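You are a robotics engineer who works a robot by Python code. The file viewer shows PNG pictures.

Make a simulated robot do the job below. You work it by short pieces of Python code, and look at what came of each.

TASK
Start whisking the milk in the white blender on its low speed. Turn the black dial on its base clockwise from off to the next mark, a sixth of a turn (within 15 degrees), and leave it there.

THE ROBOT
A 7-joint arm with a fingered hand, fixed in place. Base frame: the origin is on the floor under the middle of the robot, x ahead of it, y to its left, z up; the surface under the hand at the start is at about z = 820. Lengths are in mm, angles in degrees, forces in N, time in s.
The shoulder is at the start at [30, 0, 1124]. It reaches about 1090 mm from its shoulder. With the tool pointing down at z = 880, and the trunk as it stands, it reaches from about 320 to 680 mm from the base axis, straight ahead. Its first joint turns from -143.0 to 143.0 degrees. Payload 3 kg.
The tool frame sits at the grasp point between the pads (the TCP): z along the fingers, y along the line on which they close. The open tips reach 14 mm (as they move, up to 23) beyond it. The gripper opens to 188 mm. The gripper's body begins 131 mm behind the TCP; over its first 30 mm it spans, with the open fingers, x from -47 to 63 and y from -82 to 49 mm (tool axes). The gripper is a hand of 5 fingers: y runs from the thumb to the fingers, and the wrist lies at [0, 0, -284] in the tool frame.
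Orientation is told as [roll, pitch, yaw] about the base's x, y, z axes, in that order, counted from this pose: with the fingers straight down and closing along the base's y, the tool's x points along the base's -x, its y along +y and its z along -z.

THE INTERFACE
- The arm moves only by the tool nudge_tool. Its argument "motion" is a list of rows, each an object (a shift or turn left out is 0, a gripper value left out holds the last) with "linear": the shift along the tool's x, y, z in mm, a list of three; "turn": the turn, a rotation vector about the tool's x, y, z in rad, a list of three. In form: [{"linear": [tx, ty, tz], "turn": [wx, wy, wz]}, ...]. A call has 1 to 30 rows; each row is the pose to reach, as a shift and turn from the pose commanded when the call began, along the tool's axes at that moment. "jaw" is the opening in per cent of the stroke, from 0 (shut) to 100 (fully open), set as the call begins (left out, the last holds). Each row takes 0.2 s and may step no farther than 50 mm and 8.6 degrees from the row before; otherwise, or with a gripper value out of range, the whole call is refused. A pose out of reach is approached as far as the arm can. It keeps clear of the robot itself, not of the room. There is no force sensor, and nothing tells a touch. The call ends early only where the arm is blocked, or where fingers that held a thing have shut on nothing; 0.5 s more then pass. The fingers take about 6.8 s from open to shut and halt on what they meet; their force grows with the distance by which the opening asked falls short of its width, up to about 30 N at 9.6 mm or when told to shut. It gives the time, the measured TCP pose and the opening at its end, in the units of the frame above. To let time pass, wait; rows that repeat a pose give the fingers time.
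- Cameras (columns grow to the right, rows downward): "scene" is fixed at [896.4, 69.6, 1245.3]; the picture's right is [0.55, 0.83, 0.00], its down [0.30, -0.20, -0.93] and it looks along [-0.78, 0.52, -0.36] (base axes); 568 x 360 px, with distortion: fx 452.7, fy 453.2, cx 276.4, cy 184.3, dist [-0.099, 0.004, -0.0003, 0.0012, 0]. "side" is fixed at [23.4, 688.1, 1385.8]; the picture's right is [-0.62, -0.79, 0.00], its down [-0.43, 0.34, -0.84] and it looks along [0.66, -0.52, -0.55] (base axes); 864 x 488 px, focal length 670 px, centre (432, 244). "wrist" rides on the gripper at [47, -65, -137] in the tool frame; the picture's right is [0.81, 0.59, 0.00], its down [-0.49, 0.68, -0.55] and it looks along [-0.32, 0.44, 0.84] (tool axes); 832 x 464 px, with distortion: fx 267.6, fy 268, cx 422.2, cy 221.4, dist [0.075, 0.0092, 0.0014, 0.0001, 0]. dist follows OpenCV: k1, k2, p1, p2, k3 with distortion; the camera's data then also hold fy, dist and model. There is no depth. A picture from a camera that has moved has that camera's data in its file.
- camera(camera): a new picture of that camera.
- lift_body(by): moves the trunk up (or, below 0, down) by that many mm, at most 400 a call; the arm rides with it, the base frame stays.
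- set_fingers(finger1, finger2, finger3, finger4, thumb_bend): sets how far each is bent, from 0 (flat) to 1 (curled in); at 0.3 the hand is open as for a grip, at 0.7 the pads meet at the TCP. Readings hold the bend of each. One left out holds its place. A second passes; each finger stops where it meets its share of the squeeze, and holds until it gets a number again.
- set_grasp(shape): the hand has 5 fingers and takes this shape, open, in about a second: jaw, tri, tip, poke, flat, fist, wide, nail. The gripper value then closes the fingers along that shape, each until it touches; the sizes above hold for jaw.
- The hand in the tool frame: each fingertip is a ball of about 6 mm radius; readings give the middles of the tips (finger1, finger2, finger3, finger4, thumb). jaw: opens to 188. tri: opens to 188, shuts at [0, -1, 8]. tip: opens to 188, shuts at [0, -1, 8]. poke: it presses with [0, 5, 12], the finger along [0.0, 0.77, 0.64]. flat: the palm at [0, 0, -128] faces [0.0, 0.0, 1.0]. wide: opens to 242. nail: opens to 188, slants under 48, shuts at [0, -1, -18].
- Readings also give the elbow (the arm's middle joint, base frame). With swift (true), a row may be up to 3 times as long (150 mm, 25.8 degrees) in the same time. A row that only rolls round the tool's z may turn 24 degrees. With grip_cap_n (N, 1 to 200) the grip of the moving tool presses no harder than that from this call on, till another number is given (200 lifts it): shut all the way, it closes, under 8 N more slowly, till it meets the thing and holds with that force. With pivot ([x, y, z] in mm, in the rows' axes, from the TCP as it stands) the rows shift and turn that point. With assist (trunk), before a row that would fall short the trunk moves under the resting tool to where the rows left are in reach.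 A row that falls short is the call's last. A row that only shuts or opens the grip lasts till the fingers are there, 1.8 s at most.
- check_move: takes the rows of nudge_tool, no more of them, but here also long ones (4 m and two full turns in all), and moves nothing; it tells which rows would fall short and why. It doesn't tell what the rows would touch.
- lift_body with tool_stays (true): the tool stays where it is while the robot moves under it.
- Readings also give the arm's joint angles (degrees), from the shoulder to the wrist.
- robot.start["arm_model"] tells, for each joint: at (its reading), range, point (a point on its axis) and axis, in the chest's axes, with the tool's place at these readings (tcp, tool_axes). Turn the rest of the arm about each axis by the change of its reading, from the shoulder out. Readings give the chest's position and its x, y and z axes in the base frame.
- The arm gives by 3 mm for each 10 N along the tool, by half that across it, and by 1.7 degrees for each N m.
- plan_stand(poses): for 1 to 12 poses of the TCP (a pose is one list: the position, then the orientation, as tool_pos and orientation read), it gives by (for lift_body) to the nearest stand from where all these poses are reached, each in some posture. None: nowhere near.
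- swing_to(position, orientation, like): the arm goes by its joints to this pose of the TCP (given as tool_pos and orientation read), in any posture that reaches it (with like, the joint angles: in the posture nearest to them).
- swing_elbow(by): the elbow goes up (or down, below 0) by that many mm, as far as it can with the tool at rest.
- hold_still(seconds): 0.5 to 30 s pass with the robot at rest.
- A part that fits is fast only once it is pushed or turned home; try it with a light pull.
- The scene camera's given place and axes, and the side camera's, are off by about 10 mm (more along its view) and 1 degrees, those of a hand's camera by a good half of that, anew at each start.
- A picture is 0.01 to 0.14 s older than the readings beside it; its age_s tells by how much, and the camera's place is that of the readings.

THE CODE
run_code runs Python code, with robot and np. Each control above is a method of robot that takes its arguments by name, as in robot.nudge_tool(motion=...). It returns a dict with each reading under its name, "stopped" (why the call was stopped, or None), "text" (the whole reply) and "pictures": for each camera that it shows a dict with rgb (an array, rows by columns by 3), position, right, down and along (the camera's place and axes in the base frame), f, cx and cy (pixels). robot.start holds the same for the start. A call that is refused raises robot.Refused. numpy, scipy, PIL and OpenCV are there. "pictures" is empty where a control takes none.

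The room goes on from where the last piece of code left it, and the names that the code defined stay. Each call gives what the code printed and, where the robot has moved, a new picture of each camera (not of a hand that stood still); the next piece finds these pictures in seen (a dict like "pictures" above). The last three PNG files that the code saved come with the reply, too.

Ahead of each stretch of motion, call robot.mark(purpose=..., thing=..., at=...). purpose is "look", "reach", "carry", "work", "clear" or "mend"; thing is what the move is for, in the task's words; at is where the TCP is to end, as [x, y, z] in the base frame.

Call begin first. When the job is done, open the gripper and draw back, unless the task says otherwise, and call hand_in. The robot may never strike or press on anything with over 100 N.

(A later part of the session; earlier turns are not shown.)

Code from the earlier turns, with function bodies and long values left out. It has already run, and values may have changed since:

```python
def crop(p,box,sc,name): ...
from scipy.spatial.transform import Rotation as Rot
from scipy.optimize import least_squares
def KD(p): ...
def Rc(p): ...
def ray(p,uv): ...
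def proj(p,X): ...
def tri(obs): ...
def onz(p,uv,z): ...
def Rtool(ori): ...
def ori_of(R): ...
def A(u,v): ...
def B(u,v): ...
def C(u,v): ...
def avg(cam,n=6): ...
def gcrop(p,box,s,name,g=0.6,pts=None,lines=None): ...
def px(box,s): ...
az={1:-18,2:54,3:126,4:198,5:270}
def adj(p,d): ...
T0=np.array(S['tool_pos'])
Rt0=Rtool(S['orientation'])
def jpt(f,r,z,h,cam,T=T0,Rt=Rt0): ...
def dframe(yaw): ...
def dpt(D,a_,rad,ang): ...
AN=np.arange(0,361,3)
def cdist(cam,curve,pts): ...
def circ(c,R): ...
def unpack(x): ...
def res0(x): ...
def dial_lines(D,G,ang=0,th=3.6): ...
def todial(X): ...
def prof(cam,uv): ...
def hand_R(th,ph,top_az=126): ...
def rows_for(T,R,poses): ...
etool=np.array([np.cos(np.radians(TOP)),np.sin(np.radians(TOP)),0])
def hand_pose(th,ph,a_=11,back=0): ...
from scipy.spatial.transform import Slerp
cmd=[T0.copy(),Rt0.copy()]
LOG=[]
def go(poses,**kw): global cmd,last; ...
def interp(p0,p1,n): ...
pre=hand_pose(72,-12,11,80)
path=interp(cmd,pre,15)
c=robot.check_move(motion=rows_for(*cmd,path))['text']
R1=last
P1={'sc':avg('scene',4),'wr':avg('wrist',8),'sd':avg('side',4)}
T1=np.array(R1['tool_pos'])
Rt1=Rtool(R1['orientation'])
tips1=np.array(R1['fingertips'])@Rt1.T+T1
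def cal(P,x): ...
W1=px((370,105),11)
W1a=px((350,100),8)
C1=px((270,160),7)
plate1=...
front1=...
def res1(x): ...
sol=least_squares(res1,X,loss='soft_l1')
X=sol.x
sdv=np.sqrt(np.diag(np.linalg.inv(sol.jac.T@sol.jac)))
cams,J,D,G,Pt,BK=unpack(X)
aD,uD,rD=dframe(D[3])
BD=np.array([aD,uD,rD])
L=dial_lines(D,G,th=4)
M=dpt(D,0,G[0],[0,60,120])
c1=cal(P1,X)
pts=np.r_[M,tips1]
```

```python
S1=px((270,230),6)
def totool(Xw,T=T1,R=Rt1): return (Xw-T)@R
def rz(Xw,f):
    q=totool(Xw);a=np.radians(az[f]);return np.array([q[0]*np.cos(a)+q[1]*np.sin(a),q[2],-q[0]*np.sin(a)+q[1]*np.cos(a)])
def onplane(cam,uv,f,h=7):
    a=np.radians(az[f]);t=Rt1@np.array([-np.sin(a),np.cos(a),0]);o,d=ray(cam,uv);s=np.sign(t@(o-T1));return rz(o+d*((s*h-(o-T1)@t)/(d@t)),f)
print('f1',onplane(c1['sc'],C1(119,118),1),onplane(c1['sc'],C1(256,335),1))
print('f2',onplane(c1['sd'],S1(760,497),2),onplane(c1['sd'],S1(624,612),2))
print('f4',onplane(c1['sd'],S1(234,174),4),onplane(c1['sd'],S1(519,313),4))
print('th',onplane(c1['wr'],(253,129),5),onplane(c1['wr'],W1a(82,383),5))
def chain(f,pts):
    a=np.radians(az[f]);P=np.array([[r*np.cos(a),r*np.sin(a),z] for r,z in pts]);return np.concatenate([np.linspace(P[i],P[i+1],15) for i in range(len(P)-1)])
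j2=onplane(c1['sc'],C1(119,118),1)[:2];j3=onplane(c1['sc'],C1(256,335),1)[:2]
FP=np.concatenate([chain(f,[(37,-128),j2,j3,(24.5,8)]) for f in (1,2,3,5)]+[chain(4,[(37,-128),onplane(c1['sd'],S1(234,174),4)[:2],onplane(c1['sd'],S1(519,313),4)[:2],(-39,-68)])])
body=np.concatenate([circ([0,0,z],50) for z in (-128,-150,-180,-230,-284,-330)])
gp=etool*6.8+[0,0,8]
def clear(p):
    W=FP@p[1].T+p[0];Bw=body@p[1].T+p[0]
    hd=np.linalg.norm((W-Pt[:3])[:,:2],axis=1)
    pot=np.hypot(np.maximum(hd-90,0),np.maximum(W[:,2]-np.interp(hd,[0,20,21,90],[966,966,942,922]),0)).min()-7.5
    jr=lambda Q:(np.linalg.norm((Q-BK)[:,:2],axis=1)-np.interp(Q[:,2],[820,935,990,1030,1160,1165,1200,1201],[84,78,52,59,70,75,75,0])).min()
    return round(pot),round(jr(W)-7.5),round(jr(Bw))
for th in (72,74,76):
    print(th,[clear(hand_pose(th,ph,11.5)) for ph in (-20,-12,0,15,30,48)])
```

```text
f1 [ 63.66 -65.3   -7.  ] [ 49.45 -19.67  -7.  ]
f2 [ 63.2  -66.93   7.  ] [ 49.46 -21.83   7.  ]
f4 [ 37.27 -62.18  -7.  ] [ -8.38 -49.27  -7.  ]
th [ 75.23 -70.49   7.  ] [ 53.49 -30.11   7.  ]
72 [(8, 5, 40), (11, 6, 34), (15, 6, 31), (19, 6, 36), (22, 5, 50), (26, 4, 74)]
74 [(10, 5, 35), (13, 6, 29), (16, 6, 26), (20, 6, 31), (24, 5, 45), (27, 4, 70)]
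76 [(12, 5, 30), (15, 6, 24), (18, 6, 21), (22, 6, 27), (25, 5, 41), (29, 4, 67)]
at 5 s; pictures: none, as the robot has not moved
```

```python
TH,PH=75,-10
cmd=[T1.copy(),Rt1.copy()]   # work from the measured pose, so that the steady offset drops out
g0=hand_pose(TH,PH,11.7)
path=interp(cmd,g0,9)
c=robot.check_move(motion=rows_for(*cmd,path+[hand_pose(TH,PH+k,11.7) for k in range(10,71,10)]))['text'];print(c,[clear(p) for p in path])
if c.startswith('every'):
    robot.mark(purpose='reach',thing='black dial',at=g0[0].round().tolist())
    r=robot.set_fingers(finger3=.605,thumb_bend=.605);print(r['bend'],r['fingertips'])
    r=go(path)
```

```text
would fall short: row 16 (row 16: joint 2 at its end (1 is at the shoulder); short by 2.0 mm and 8.0 degrees; the last pose is in reach with the trunk moved by -100.0 mm; with assist the robot looks for a place from which the rows are in reach)
fingertips at the last pose, as now bent (base frame): [[498.0, 439.0, 891.0], [486.0, 449.0, 916.0], [506.0, 473.0, 941.0], [507.0, 375.0, 938.0], [532.0, 447.0, 876.0]] [(49, 45, 56), (44, 42, 53), (38, 38, 49), (31, 31, 44), (23, 21, 39), (18, 14, 35), (16, 11, 31), (15, 8, 28), (14, 6, 26)]
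at 5 s; pictures: scene, wrist, side
```

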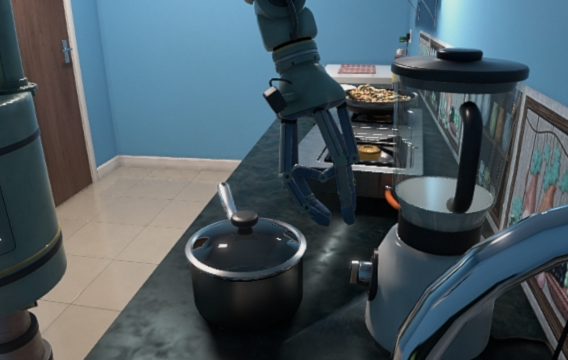

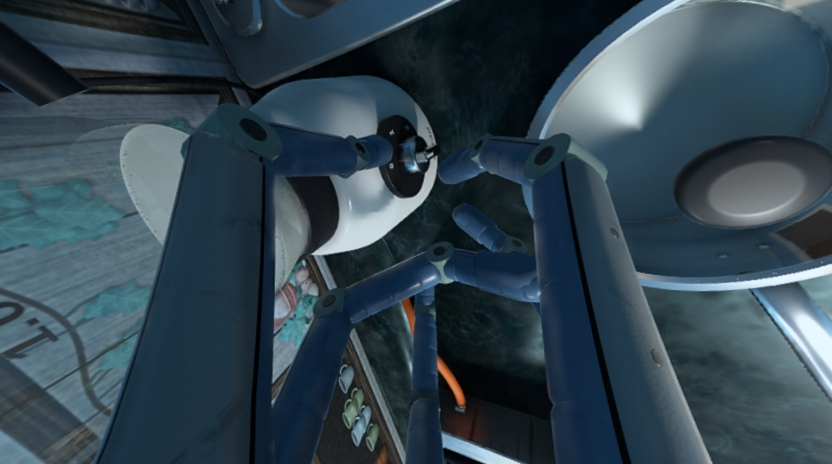

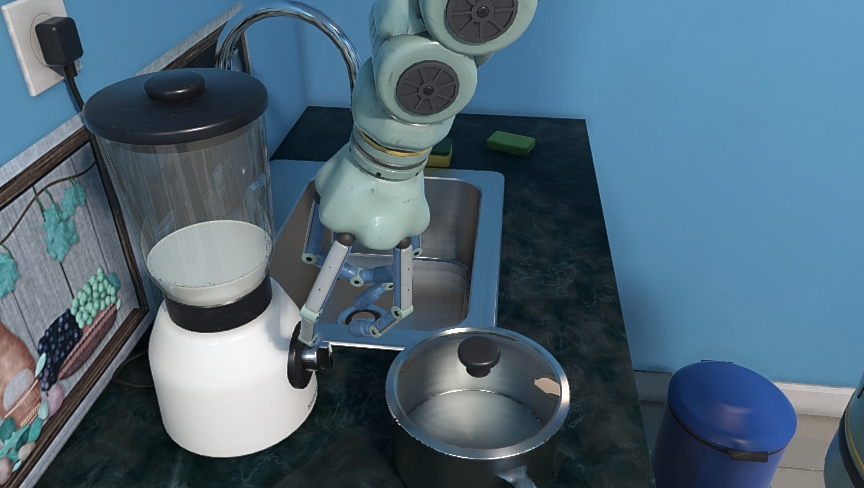

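```python
TH,PH=75,-18
g0=hand_pose(TH,PH,11.7)
path=interp(cmd,g0,9)
c=robot.check_move(motion=rows_for(*cmd,path+[hand_pose(TH,PH+k,11.7) for k in (10,20,30,40,50,60,67)]))['text'];print(c,[clear(p) for p in path])
if c.startswith('every'):
    robot.mark(purpose='reach',thing='black dial',at=g0[0].round().tolist())
    r=robot.set_fingers(finger3=.605,thumb_bend=.605);print(r['bend'],r['fingertips'])
    r=go(path)
    def look(ang=0,boxw=(330,90,510,270)):
        global Pn,cn,tipsn
        Pn={'sc':avg('scene',2),'wr':avg('wrist',6),'sd':avg('side',2)};cn=cal(Pn,X)
        tipsn=np.array(last['fingertips'])@Rtool(last['orientation']).T+last['tool_pos'];pts=np.r_[M,tipsn];L=dial_lines(D,G,ang,th=3.8)
        gcrop(cn['wr'],boxw,6,'a.png',g=.5,lines=L,pts=pts)
        gcrop(cn['sd'],(260,290,420,420),6,'b.png',g=.7,lines=L,pts=pts)
        gcrop(cn['sc'],(290,210,400,320),8,'c.png',g=.55,lines=L,pts=pts)
    look()
```

```text
every row is in reach
fingertips at the last pose, as now bent (base frame): [[500.0, 437.0, 891.0], [485.0, 449.0, 913.0], [501.0, 477.0, 937.0], [503.0, 380.0, 947.0], [536.0, 443.0, 881.0]] [(49, 45, 56), (44, 42, 53), (37, 39, 50), (29, 30, 46), (21, 20, 42), (17, 14, 39), (14, 11, 35), (13, 8, 33), (12, 6, 31)]
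[0.62, 0.62, 0.6, 1.0, 0.59] [[22.7, -8.5, 8.2], [15.5, 19.8, 8.0], [-16.5, 23.6, 6.4], [37.4, 11.6, -68.0], [-0.8, -30.0, 7.5]]
time: 8.0
tool_pos: [505.6, 452.2, 911.4]
orientation: [-21.9, -8.2, 67.1]
finger_gap: 17.5
shape: fingers
bend: [0.62, 0.62, 0.6, 1.0, 0.59]
fingertips: [[22.7, -8.5, 8.2], [15.5, 19.8, 8.0], [-16.5, 23.6, 6.4], [37.4, 11.6, -68.0], [-0.8, -30.0, 7.5]]
joint angles: [-29.3, 25.0, -18.2, 10.2, -15.8, 18.0, -81.6]
elbow: [285.9, 321.4, 1320.3]
joints allow a turn about the tool's z of: [250.0, -90.0]
trunk travel left (down, up): [-233.0, 257.0]
chest position: [0.2, 0.2, 1209.4]
chest axes: [[1.0, 0.0, 0.0001], [0.0, 1.0, 0.0], [-0.0001, 0.0, 1.0]]
err (a,u,r) [ 1.62 -1.11 -0.05] [-0.12 -0.14  0.2 ]
tips (a,u,r)
 [[ 38.17  -3.06  16.37]
 [ 39.96 -12.3  -11.27]
 [ 12.09  -7.67 -26.86]
 [ 77.53  57.4  -18.59]
 [ 10.42   8.87  26.48]]
scene 0.3985010758998435
wrist 2.8674266217134567
side 0.3994027967516697
at 8 s; pictures: scene, wrist, side, a.png, b.png, c.png
```

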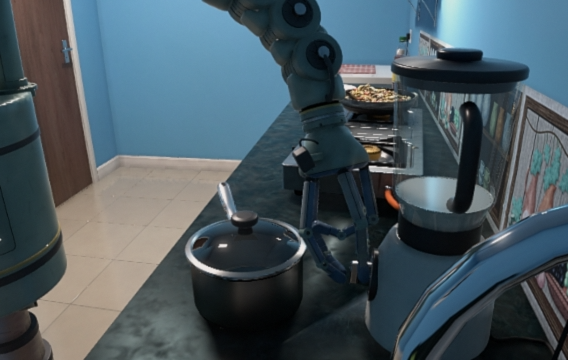

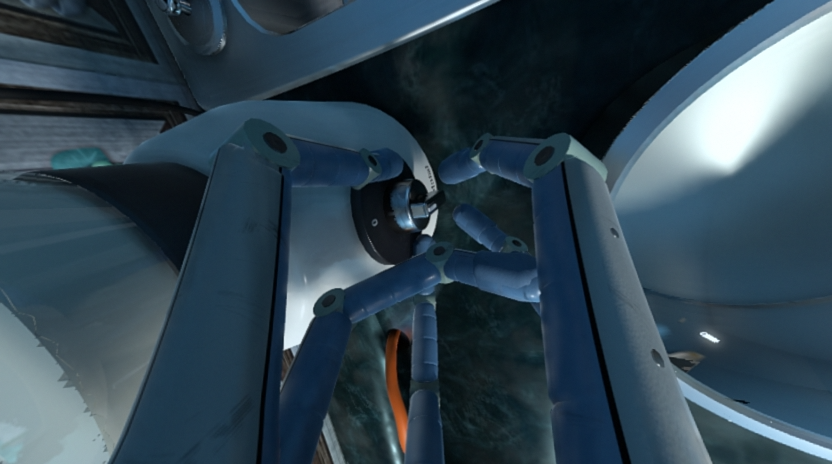

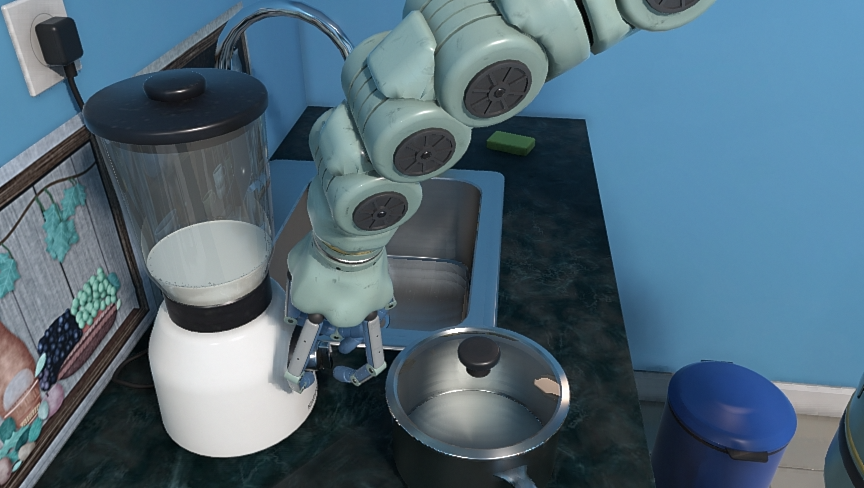

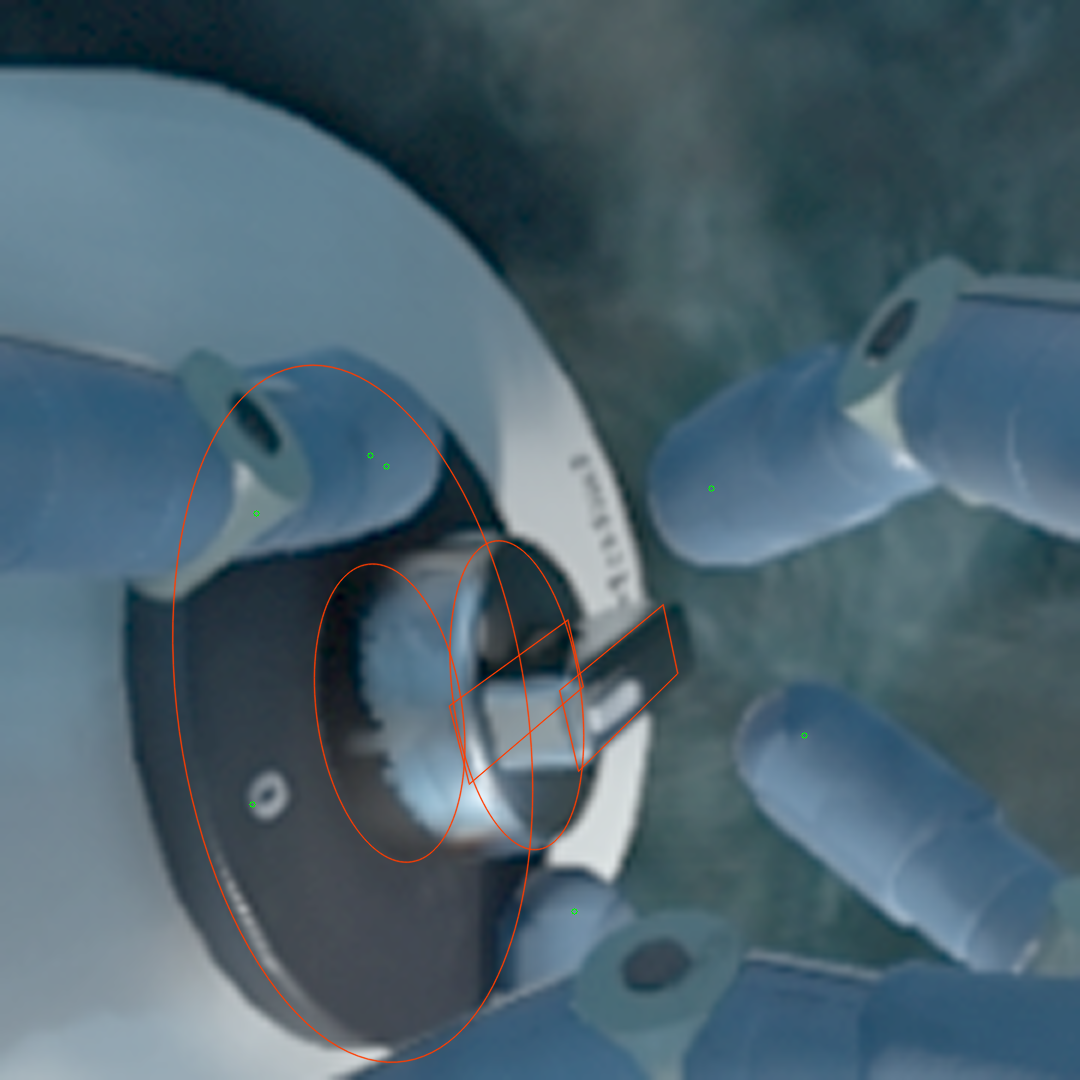

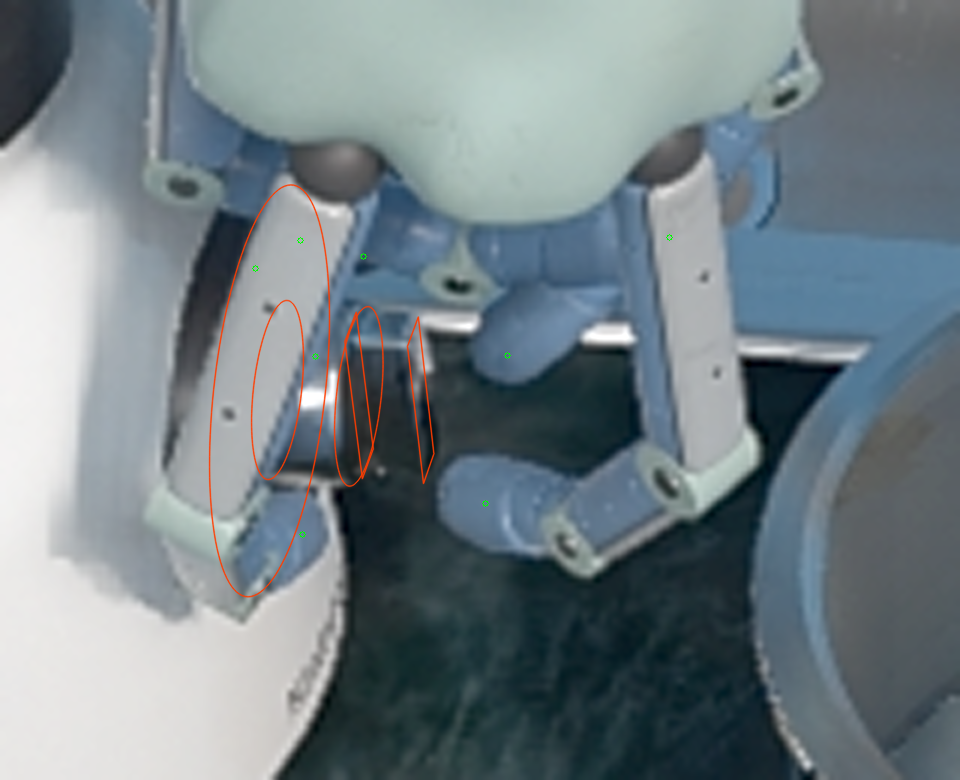

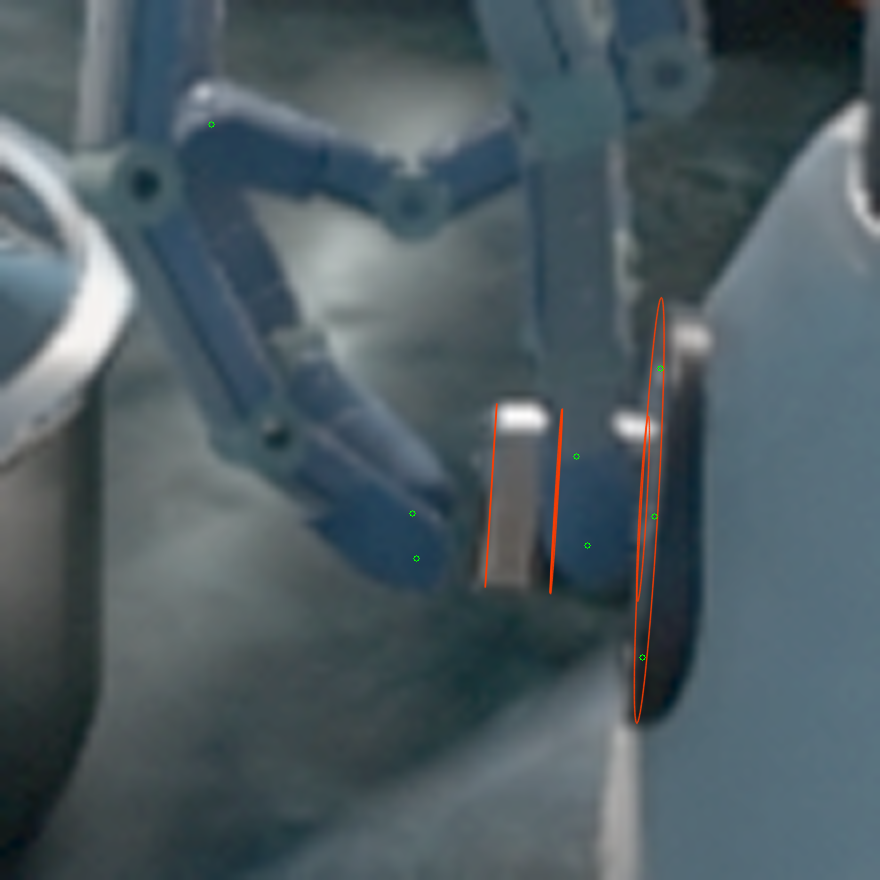

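```python
P2=Pn;R2=last;tips2=tipsn;W2=px((330,90),6);C2=px((290,210),8);S2=px((260,290),6)
plate2=np.array([W2(*q) for q in [(445,422),(480,470),(505,528),(552,850)]])
front2=np.array([W2(*q) for q in [(510,533),(550,555),(578,600),(594,780),(580,820),(545,846),(510,822),(485,780),(468,700),(470,620),(485,560)]])
def res2(x):
    _,J,D,(Rm,Rp,Rb,Lb,Lf,Hb),Pt,BK=unpack(x);c=cal(P2,x);r=[res1(x)]
    r.append((proj(c['wr'],dpt(D,.3,Rm,0))[0]-W2(268,795))/.5)
    r.append(cdist(c['wr'],dpt(D,0,Rp,AN),plate2)/.8); r.append(cdist(c['wr'],dpt(D,Lb,Rb,AN),front2)/.8)
    for an,uv in [(0,W2(582,720)),(180,W2(686,638))]: r.append((proj(c['wr'],dpt(D,Lf,Hb,an))[0]-uv)/.8)
    for cc,f,uv,s in [('sc',5,C2(590,545),.8),('sc',1,C2(412,552),1.),('sd',1,S2(508,346),1.2),('sd',2,S2(475,493),1.2),('wr',3,W2(572,920),1.5)]: r.append((proj(c[cc],tips2[f-1])[0]-uv)/s)
    return np.concatenate(r)
sol=least_squares(res2,X,loss='soft_l1');X=sol.x
sdv=np.sqrt(np.diag(np.linalg.inv(sol.jac.T@sol.jac)))
print(X[:18].reshape(3,6));print('shift',todial(X[24:27]));cams,J,D,G,Pt,BK=unpack(X);print(J,D,G,Pt,BK,sep='\n');print(sdv[24:34],np.sqrt((sol.fun**2).mean()),sol.fun[-31:])
aD,uD,rD=dframe(D[3]);BD=np.array([aD,uD,rD]);M=dpt(D,0,G[0],[0,60,120])
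print(todial(tips2))
cmdT=[pre[0]+pre[1]@Rt1.T@(g0[0]-T1),pre[1]@Rt1.T@g0[1]]
print('measured - true command',BD@(np.array(R2['tool_pos'])-cmdT[0]))
look()
```

```text
[[ 0.31 -3.44 -3.7   0.11  0.04 -0.05]
 [-4.6  -6.44  8.99  0.79 -0.23 -1.04]
 [ 0.38 -4.27  0.75  1.    0.76 -0.49]]
shift [[-0.03 -1.71 -0.06]]
[[ 80.55 -73.4    7.28]
 [ 95.86 -27.74   6.49]]
[522.37 466.54 905.12  44.91]
[27.64 36.32 15.9  15.96 26.99 15.9 ]
[367.98 361.03 916.54  90.03 959.11]
[ 578.67  523.29 1196.65]
[0.36 0.38 0.79 0.37 0.3  0.31 0.22 0.27 0.39 0.68] 1.1220157127927288 [ 0.37  1.04 -2.88 -3.6  -3.17 -3.29 -0.02 -1.01 -1.78 -0.83 -0.42 -0.26 -0.16 -0.49  0.38  1.48  1.53  0.1   0.64 -1.67 -0.79 -0.19 -0.44  0.72  0.4  -0.38
  0.29  1.25  0.29  0.63 -1.26]
[[ 38.08  -1.35  16.7 ]
 [ 40.06 -10.59 -10.94]
 [ 12.3   -5.96 -26.71]
 [ 77.68  59.11 -17.99]
 [ 10.26  10.58  26.61]]
measured - true command [ 0.1  -1.68 -0.88]
scene 0.3989094287949922
wrist 3.361294776815006
side 0.3998040155079943
at 8 s; pictures: a.png, b.png, c.png
```

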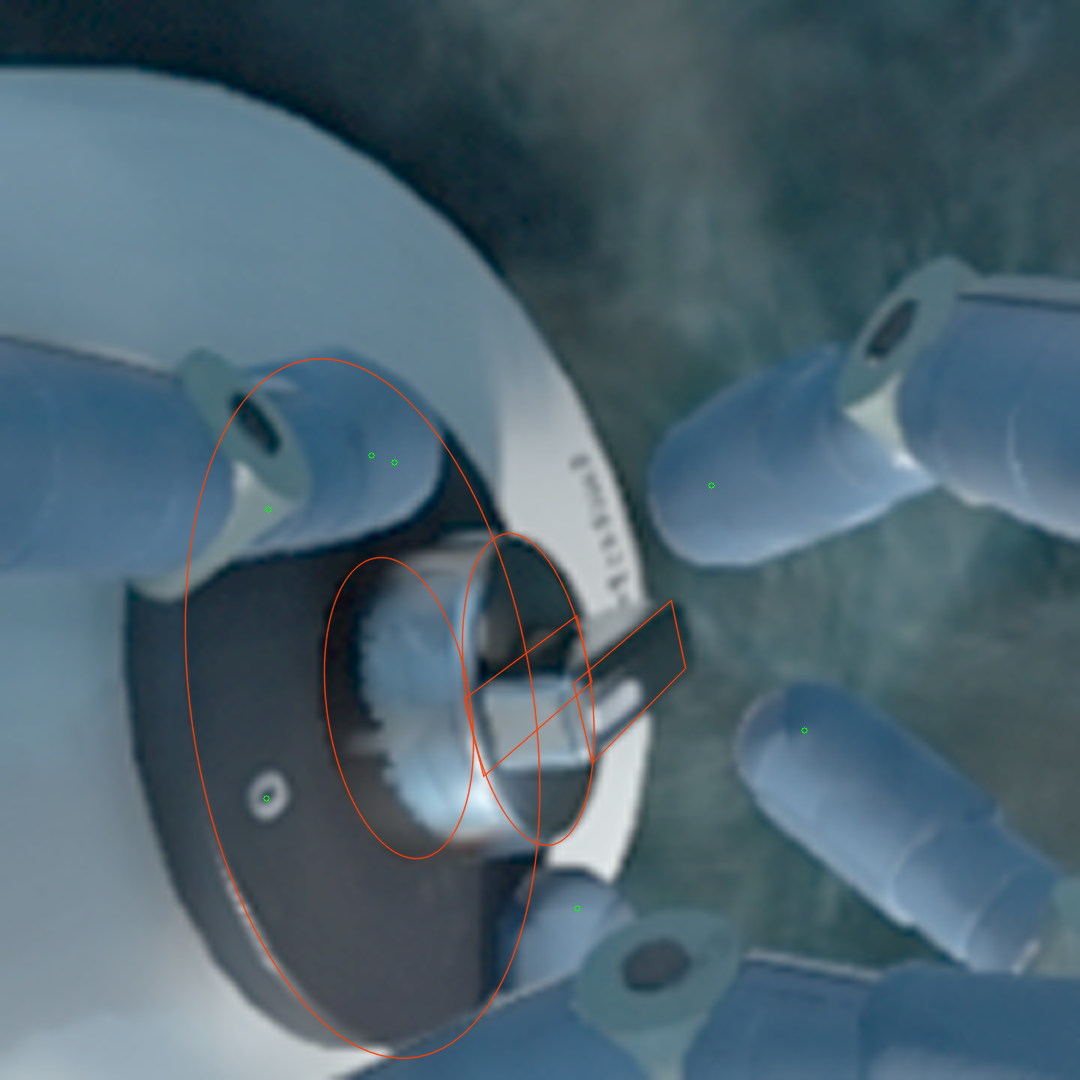

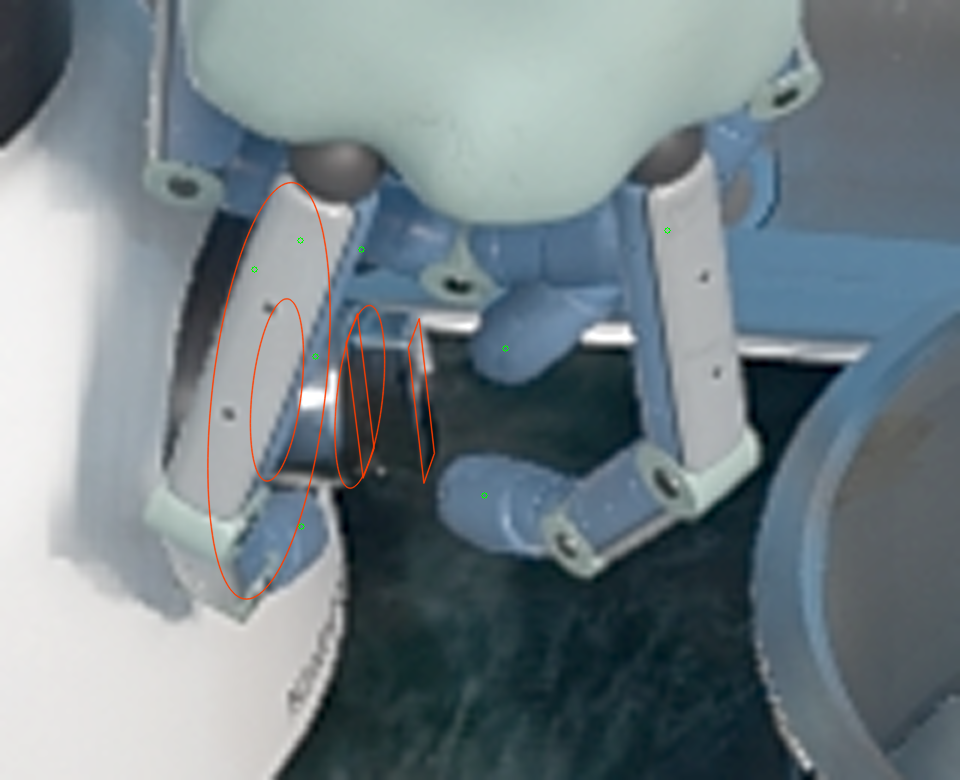

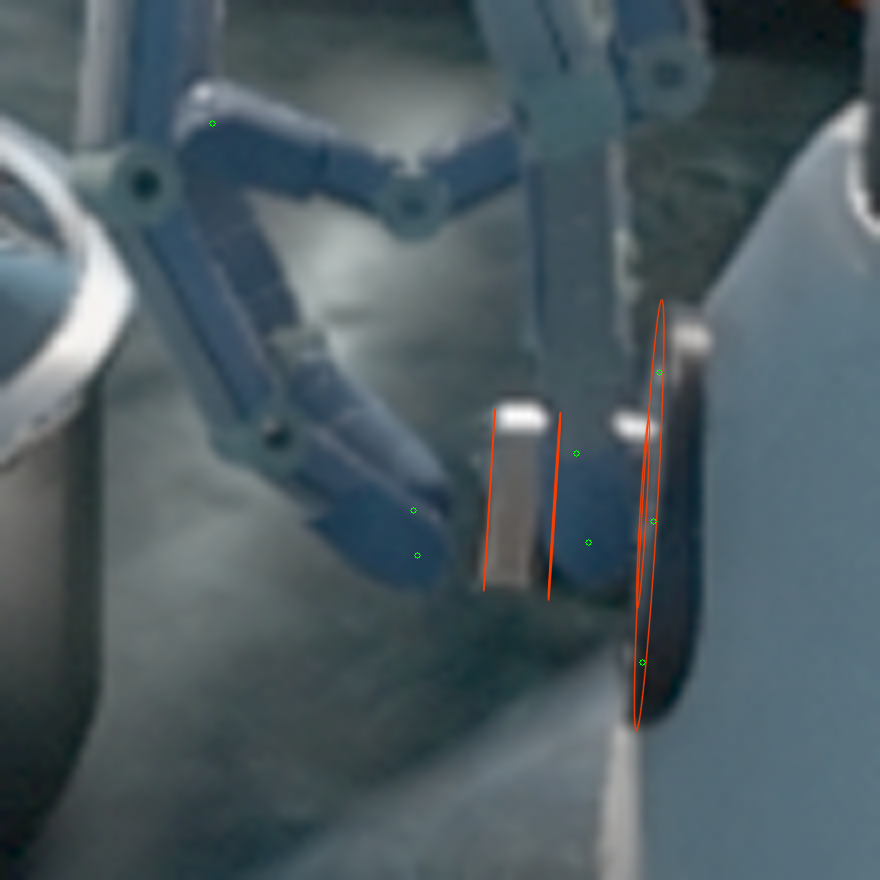

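```python
cmd=[np.array(R2['tool_pos']),Rtool(R2['orientation'])]
tgt=(cmd[0]-2.0*aD-2.3*uD+.2*rD,cmd[1])
robot.mark(purpose='reach',thing='black dial',at=tgt[0].round().tolist())
r=go([tgt])
def tipsd(r): return todial(np.array(r['fingertips'])@Rtool(r['orientation']).T+r['tool_pos'])
mid=tipsd(r)[[2,4]].mean(0);print(mid)
if 7.5<mid[0]<11 and abs(mid[1])<1.6 and abs(mid[2])<1.6:
    last=robot.set_fingers(finger3=.655,thumb_bend=.655);print(last['text']);print(tipsd(last))
look()
```

```text
time: 8.6
tool_pos: [508.8, 454.8, 911.3]
orientation: [-21.9, -8.2, 67.1]
finger_gap: 17.5
shape: fingers
bend: [0.62, 0.62, 0.6, 1.0, 0.59]
fingertips: [[22.7, -8.5, 8.2], [15.5, 19.8, 8.0], [-16.5, 23.6, 6.4], [37.4, 11.6, -68.0], [-0.8, -30.0, 7.5]]
joint angles: [-29.2, 25.2, -18.1, 9.9, -16.3, 18.2, -81.8]
elbow: [288.5, 320.8, 1317.5]
joints allow a turn about the tool's z of: [260.0, -90.0]
trunk travel left (down, up): [-233.0, 257.0]
chest position: [0.2, 0.2, 1209.4]
chest axes: [[1.0, 0.0, 0.0], [0.0, 1.0, 0.0], [0.0, 0.0, 1.0]]
err (a,u,r) [-2.1   2.2   0.22] [0. 0. 0.]
tips (a,u,r)
 [[ 33.98  -1.45  17.11]
 [ 35.96 -10.69 -10.52]
 [  8.2   -6.06 -26.29]
 [ 73.58  59.01 -17.57]
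 [  6.16  10.48  27.03]]
[7.18 2.21 0.37]
scene 0.40055099113197706
wrist 3.135796559817316
side 0.4001890273982999
at 9 s; pictures: scene, wrist, side, a.png, b.png, c.png
```

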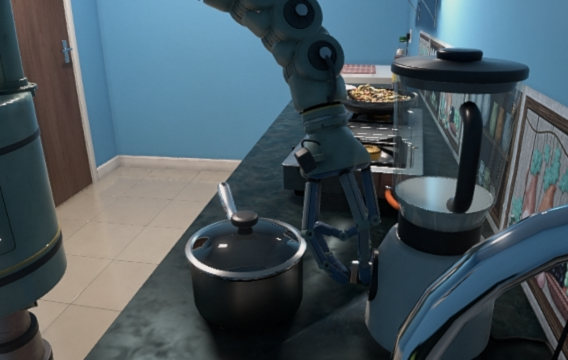

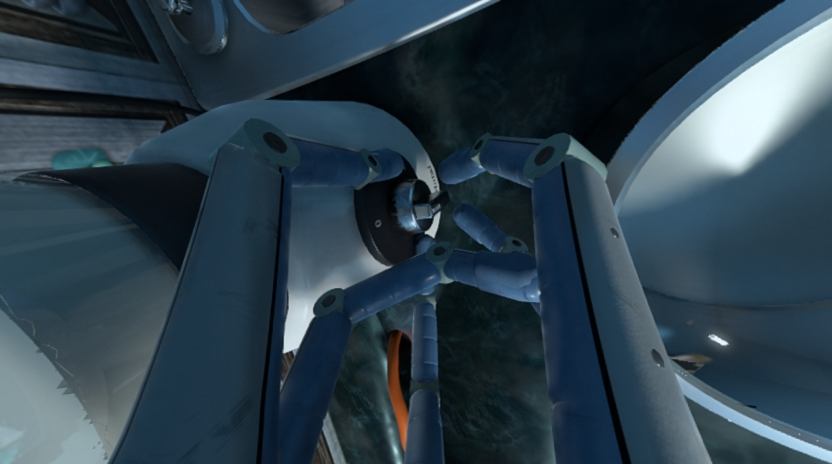

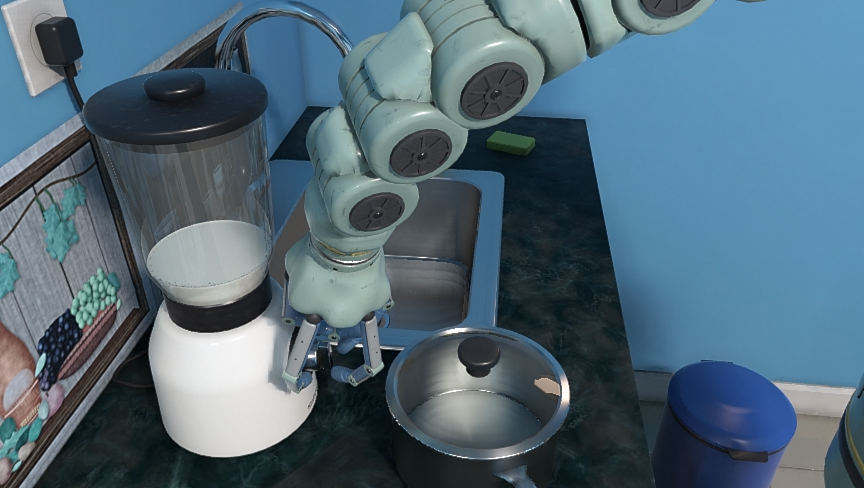

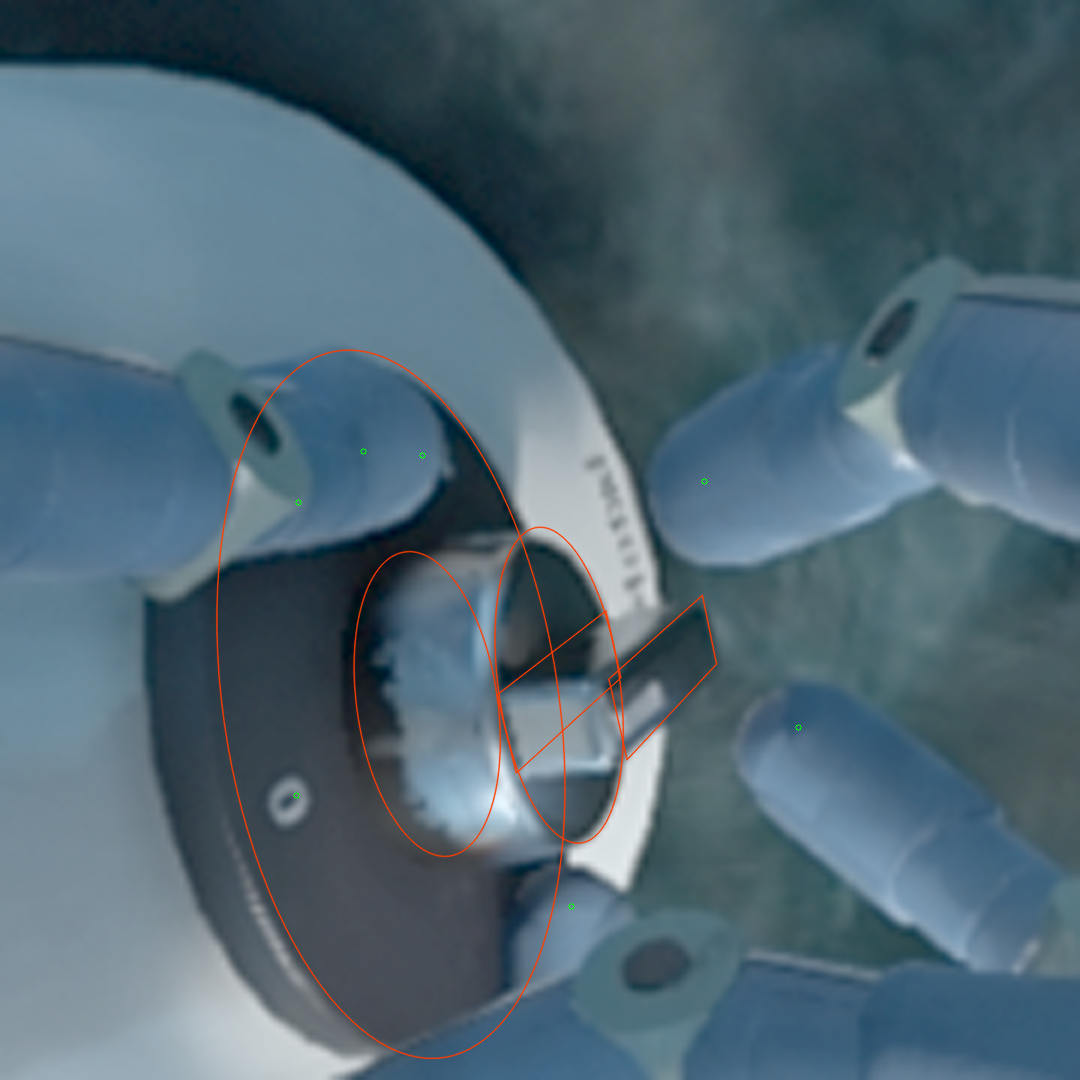

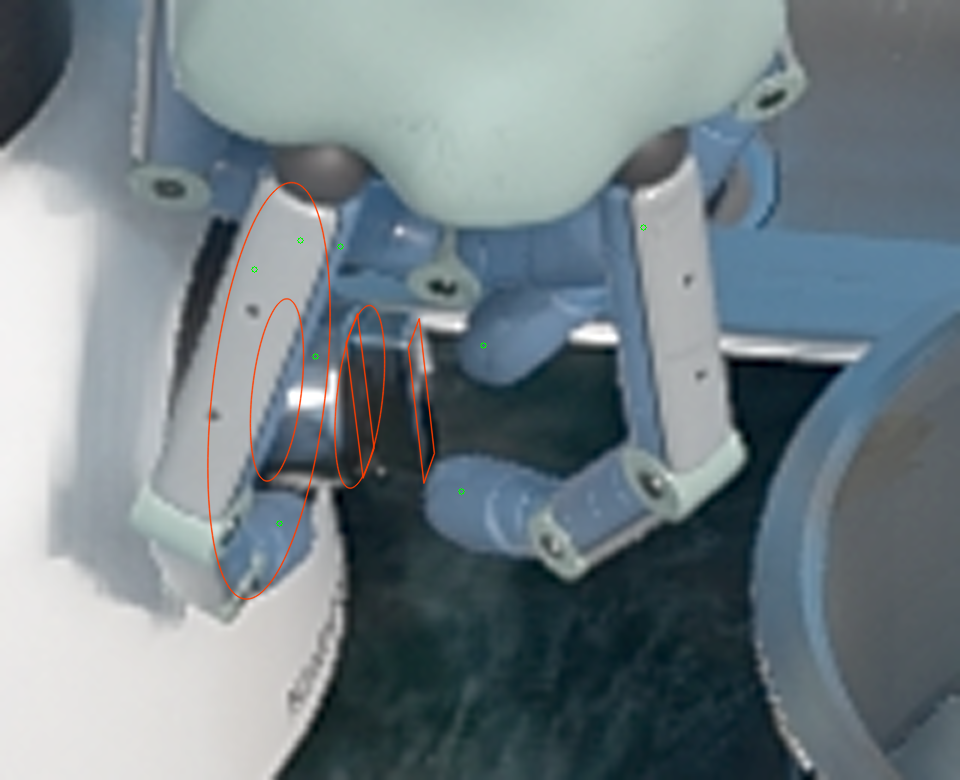

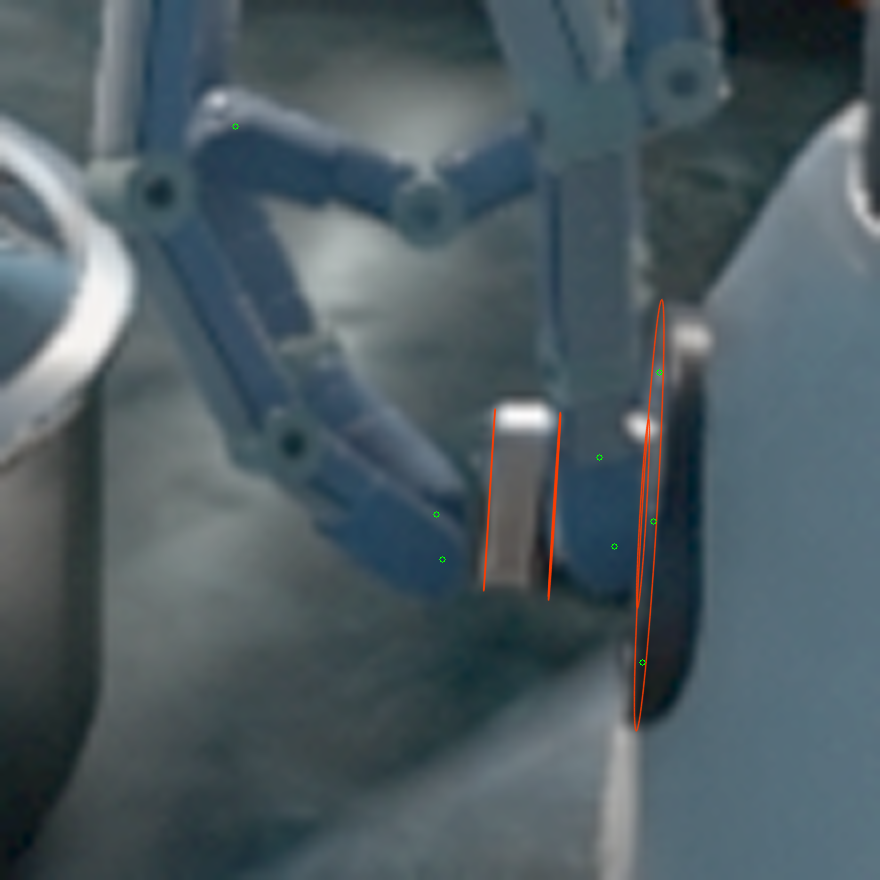

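```python
P3=Pn;R3=last
last=robot.set_fingers(finger3=.655,thumb_bend=.655);print(last['text']);print(tipsd(last))
look()
```

```text
time: 9.8
tool_pos: [509.0, 454.7, 911.8]
orientation: [-21.8, -8.3, 67.1]
finger_gap: 11.7
shape: fingers
bend: [0.62, 0.62, 0.63, 1.0, 0.65]
fingertips: [[22.7, -8.5, 8.2], [15.5, 19.8, 8.0], [-12.4, 16.8, 9.5], [37.4, 11.6, -68.0], [-0.5, -20.0, 8.2]]
joint angles: [-29.2, 25.2, -18.1, 9.9, -16.2, 18.1, -81.8]
elbow: [288.5, 320.8, 1317.5]
trunk travel left (down, up): [-233.0, 257.0]
chest position: [0.3, 0.1, 1209.4]
chest axes: [[1.0, 0.0, 0.0], [0.0, 1.0, 0.0001], [0.0, -0.0001, 1.0]]
[[ 33.9   -1.01  17.31]
 [ 35.87 -10.19 -10.34]
 [  9.01  -6.44 -17.69]
 [ 73.56  59.49 -17.23]
 [  9.18   6.56  18.76]]
scene 0.4009446726656234
wrist 2.1474973946585068
side 0.3998759581815422
at 10 s; pictures: scene, wrist, side, a.png, b.png, c.png
```

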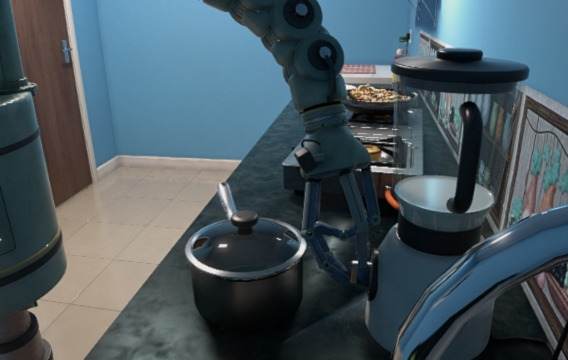

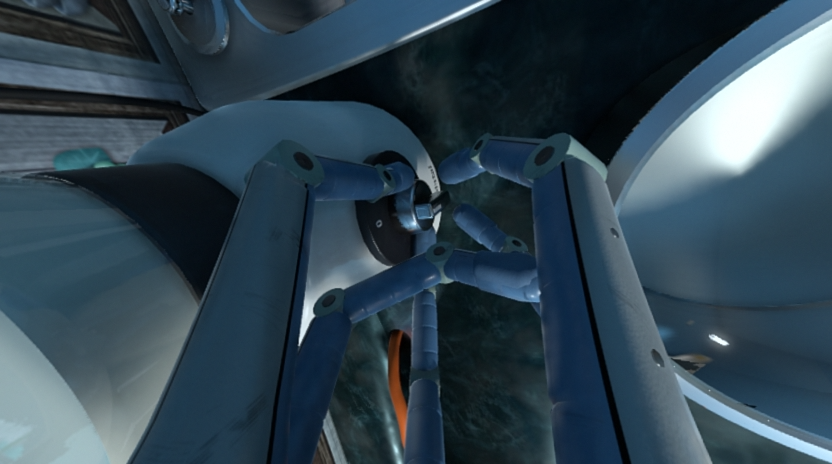

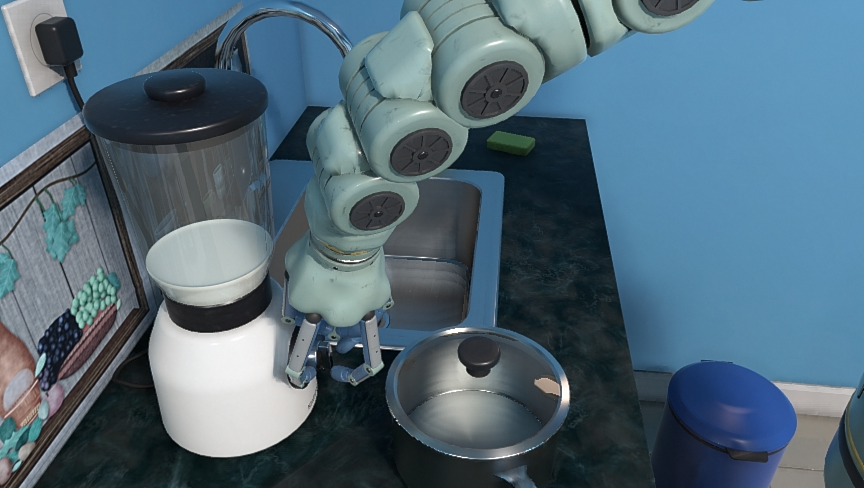

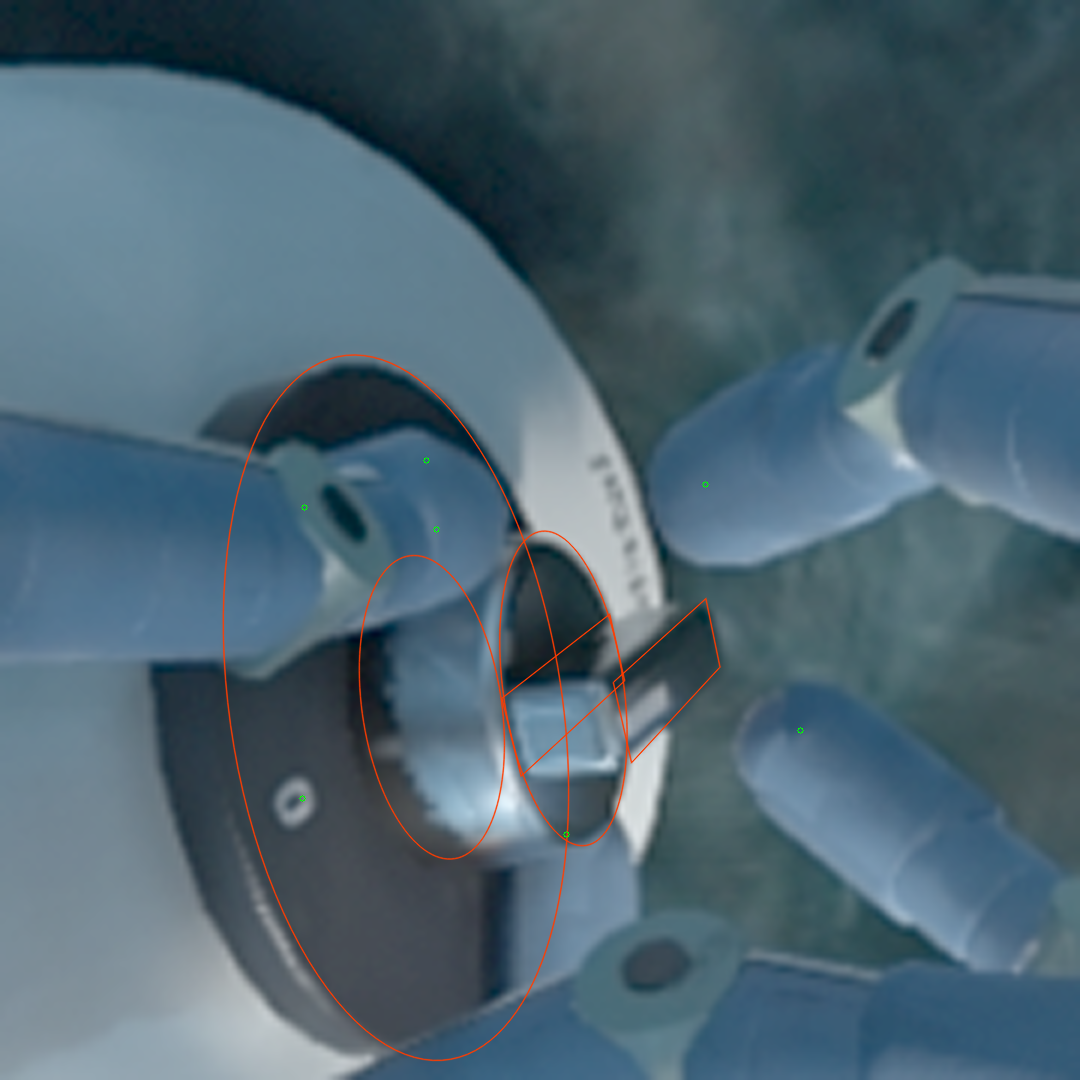

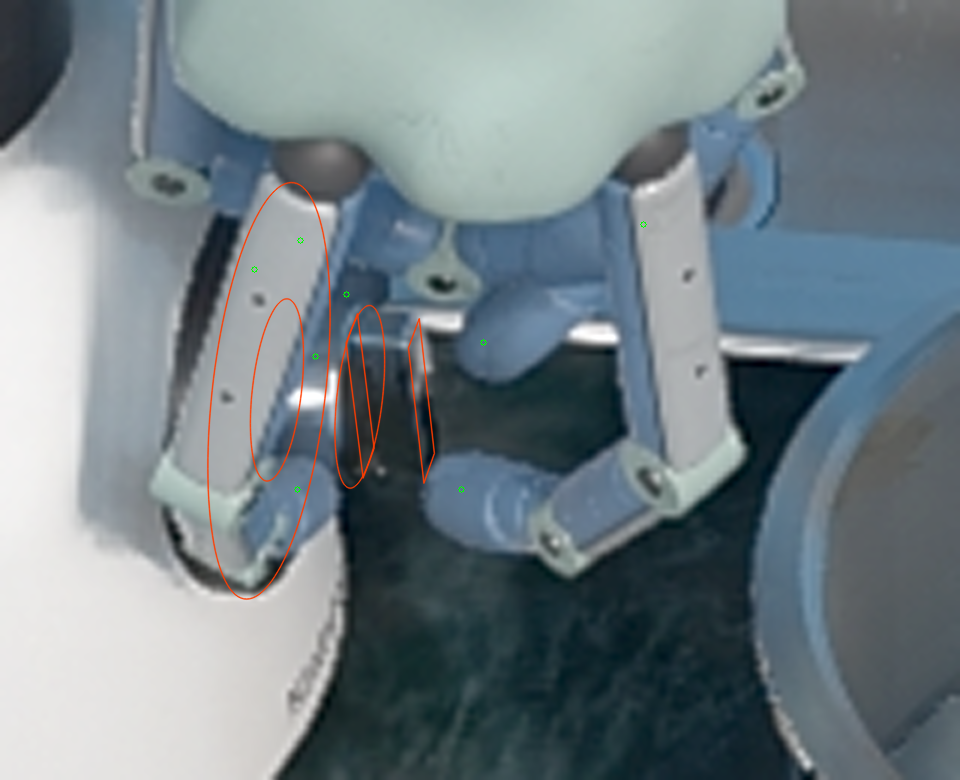

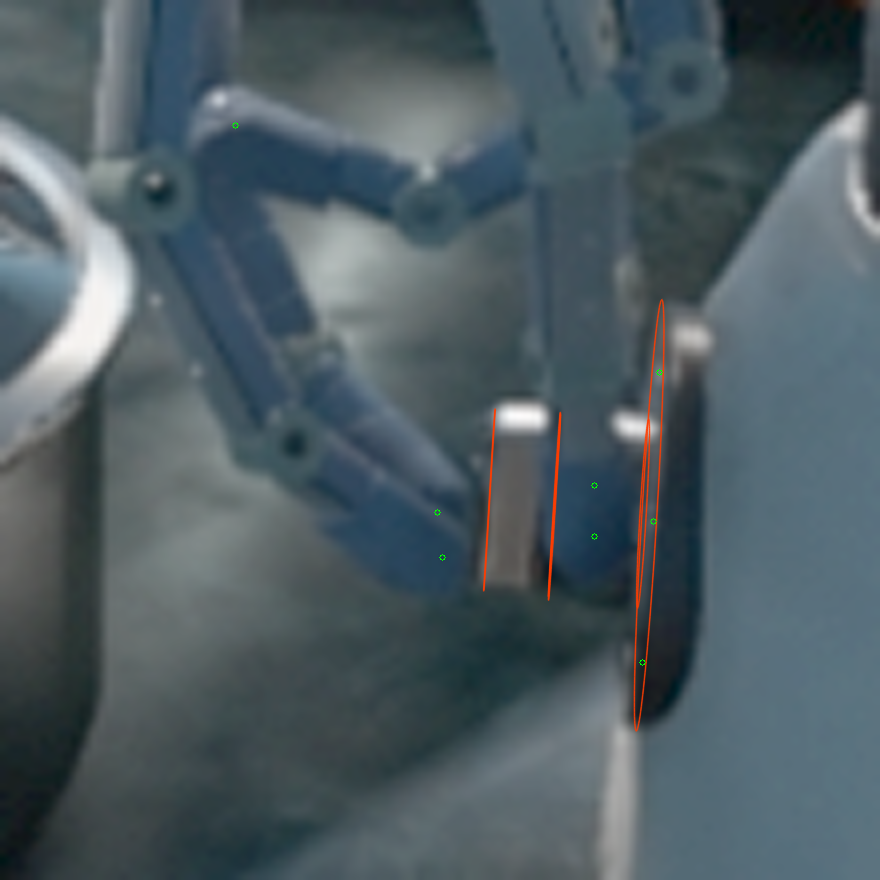

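```python
P4=Pn;R4=last
cmd=[np.array(last['tool_pos'])+.7*aD-.6*uD,Rtool(last['orientation'])]
Gp=[cmd[0].copy(),cmd[1].copy()]
def turned(ang):
    Q=Rot.from_rotvec(-aD*np.radians(ang)).as_matrix();return D[:3]+Q@(Gp[0]-D[:3]),Q@Gp[1]
t=np.arange(1,19)/18;angs=60*(.4*t+.6*(3*t**2-2*t**3))
path=[turned(a) for a in angs]
c=robot.check_move(motion=rows_for(*cmd,path))['text'];print(c,[clear(p) for p in path[::3]])
if c.startswith('every'):
    robot.mark(purpose='work',thing='black dial',at=path[-1][0].round().tolist())
    r=go(path);look(60)
```

```text
every row is in reach
fingertips at the last pose, as now bent (base frame): [[503.0, 437.0, 889.0], [486.0, 451.0, 908.0], [505.0, 470.0, 917.0], [500.0, 385.0, 949.0], [525.0, 449.0, 891.0]] [(14, 4, 29), (16, 5, 25), (20, 5, 24), (23, 5, 30), (26, 4, 42), (28, 3, 55)]
time: 13.7
tool_pos: [512.8, 449.7, 908.1]
orientation: [38.6, -23.2, 49.1]
finger_gap: 10.8
shape: fingers
bend: [0.62, 0.62, 0.63, 1.0, 0.64]
fingertips: [[22.7, -8.5, 8.2], [15.5, 19.8, 8.0], [-12.8, 18.0, 9.3], [37.4, 11.6, -68.0], [-0.4, -18.9, 6.6]]
joint angles: [-16.9, 31.1, -2.6, 4.6, 45.8, 25.0, -140.5]
elbow: [448.0, 152.9, 1236.3]
joints allow a turn about the tool's z of: [310.0, -50.0]
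trunk travel left (down, up): [-233.0, 257.0]
chest position: [0.3, 1.1, 1206.3]
chest axes: [[1.0, 0.0, 0.0], [0.0, 1.0, 0.0], [0.0, 0.0, 1.0]]
err (a,u,r) [ 0.14 -0.98  0.43] [ 0.41  0.16 -0.09]
tips (a,u,r)
 [[ 34.76 -16.73   7.88]
 [ 36.77   2.48 -14.03]
 [  9.94  11.66 -15.39]
 [ 74.24  43.74  42.69]
 [ 10.86 -12.44  15.28]]
scene 0.4855030646844027
wrist 3.72079775632585
side 0.4048672776259866
at 15 s; pictures: scene, wrist, side, a.png, b.png, c.png
```

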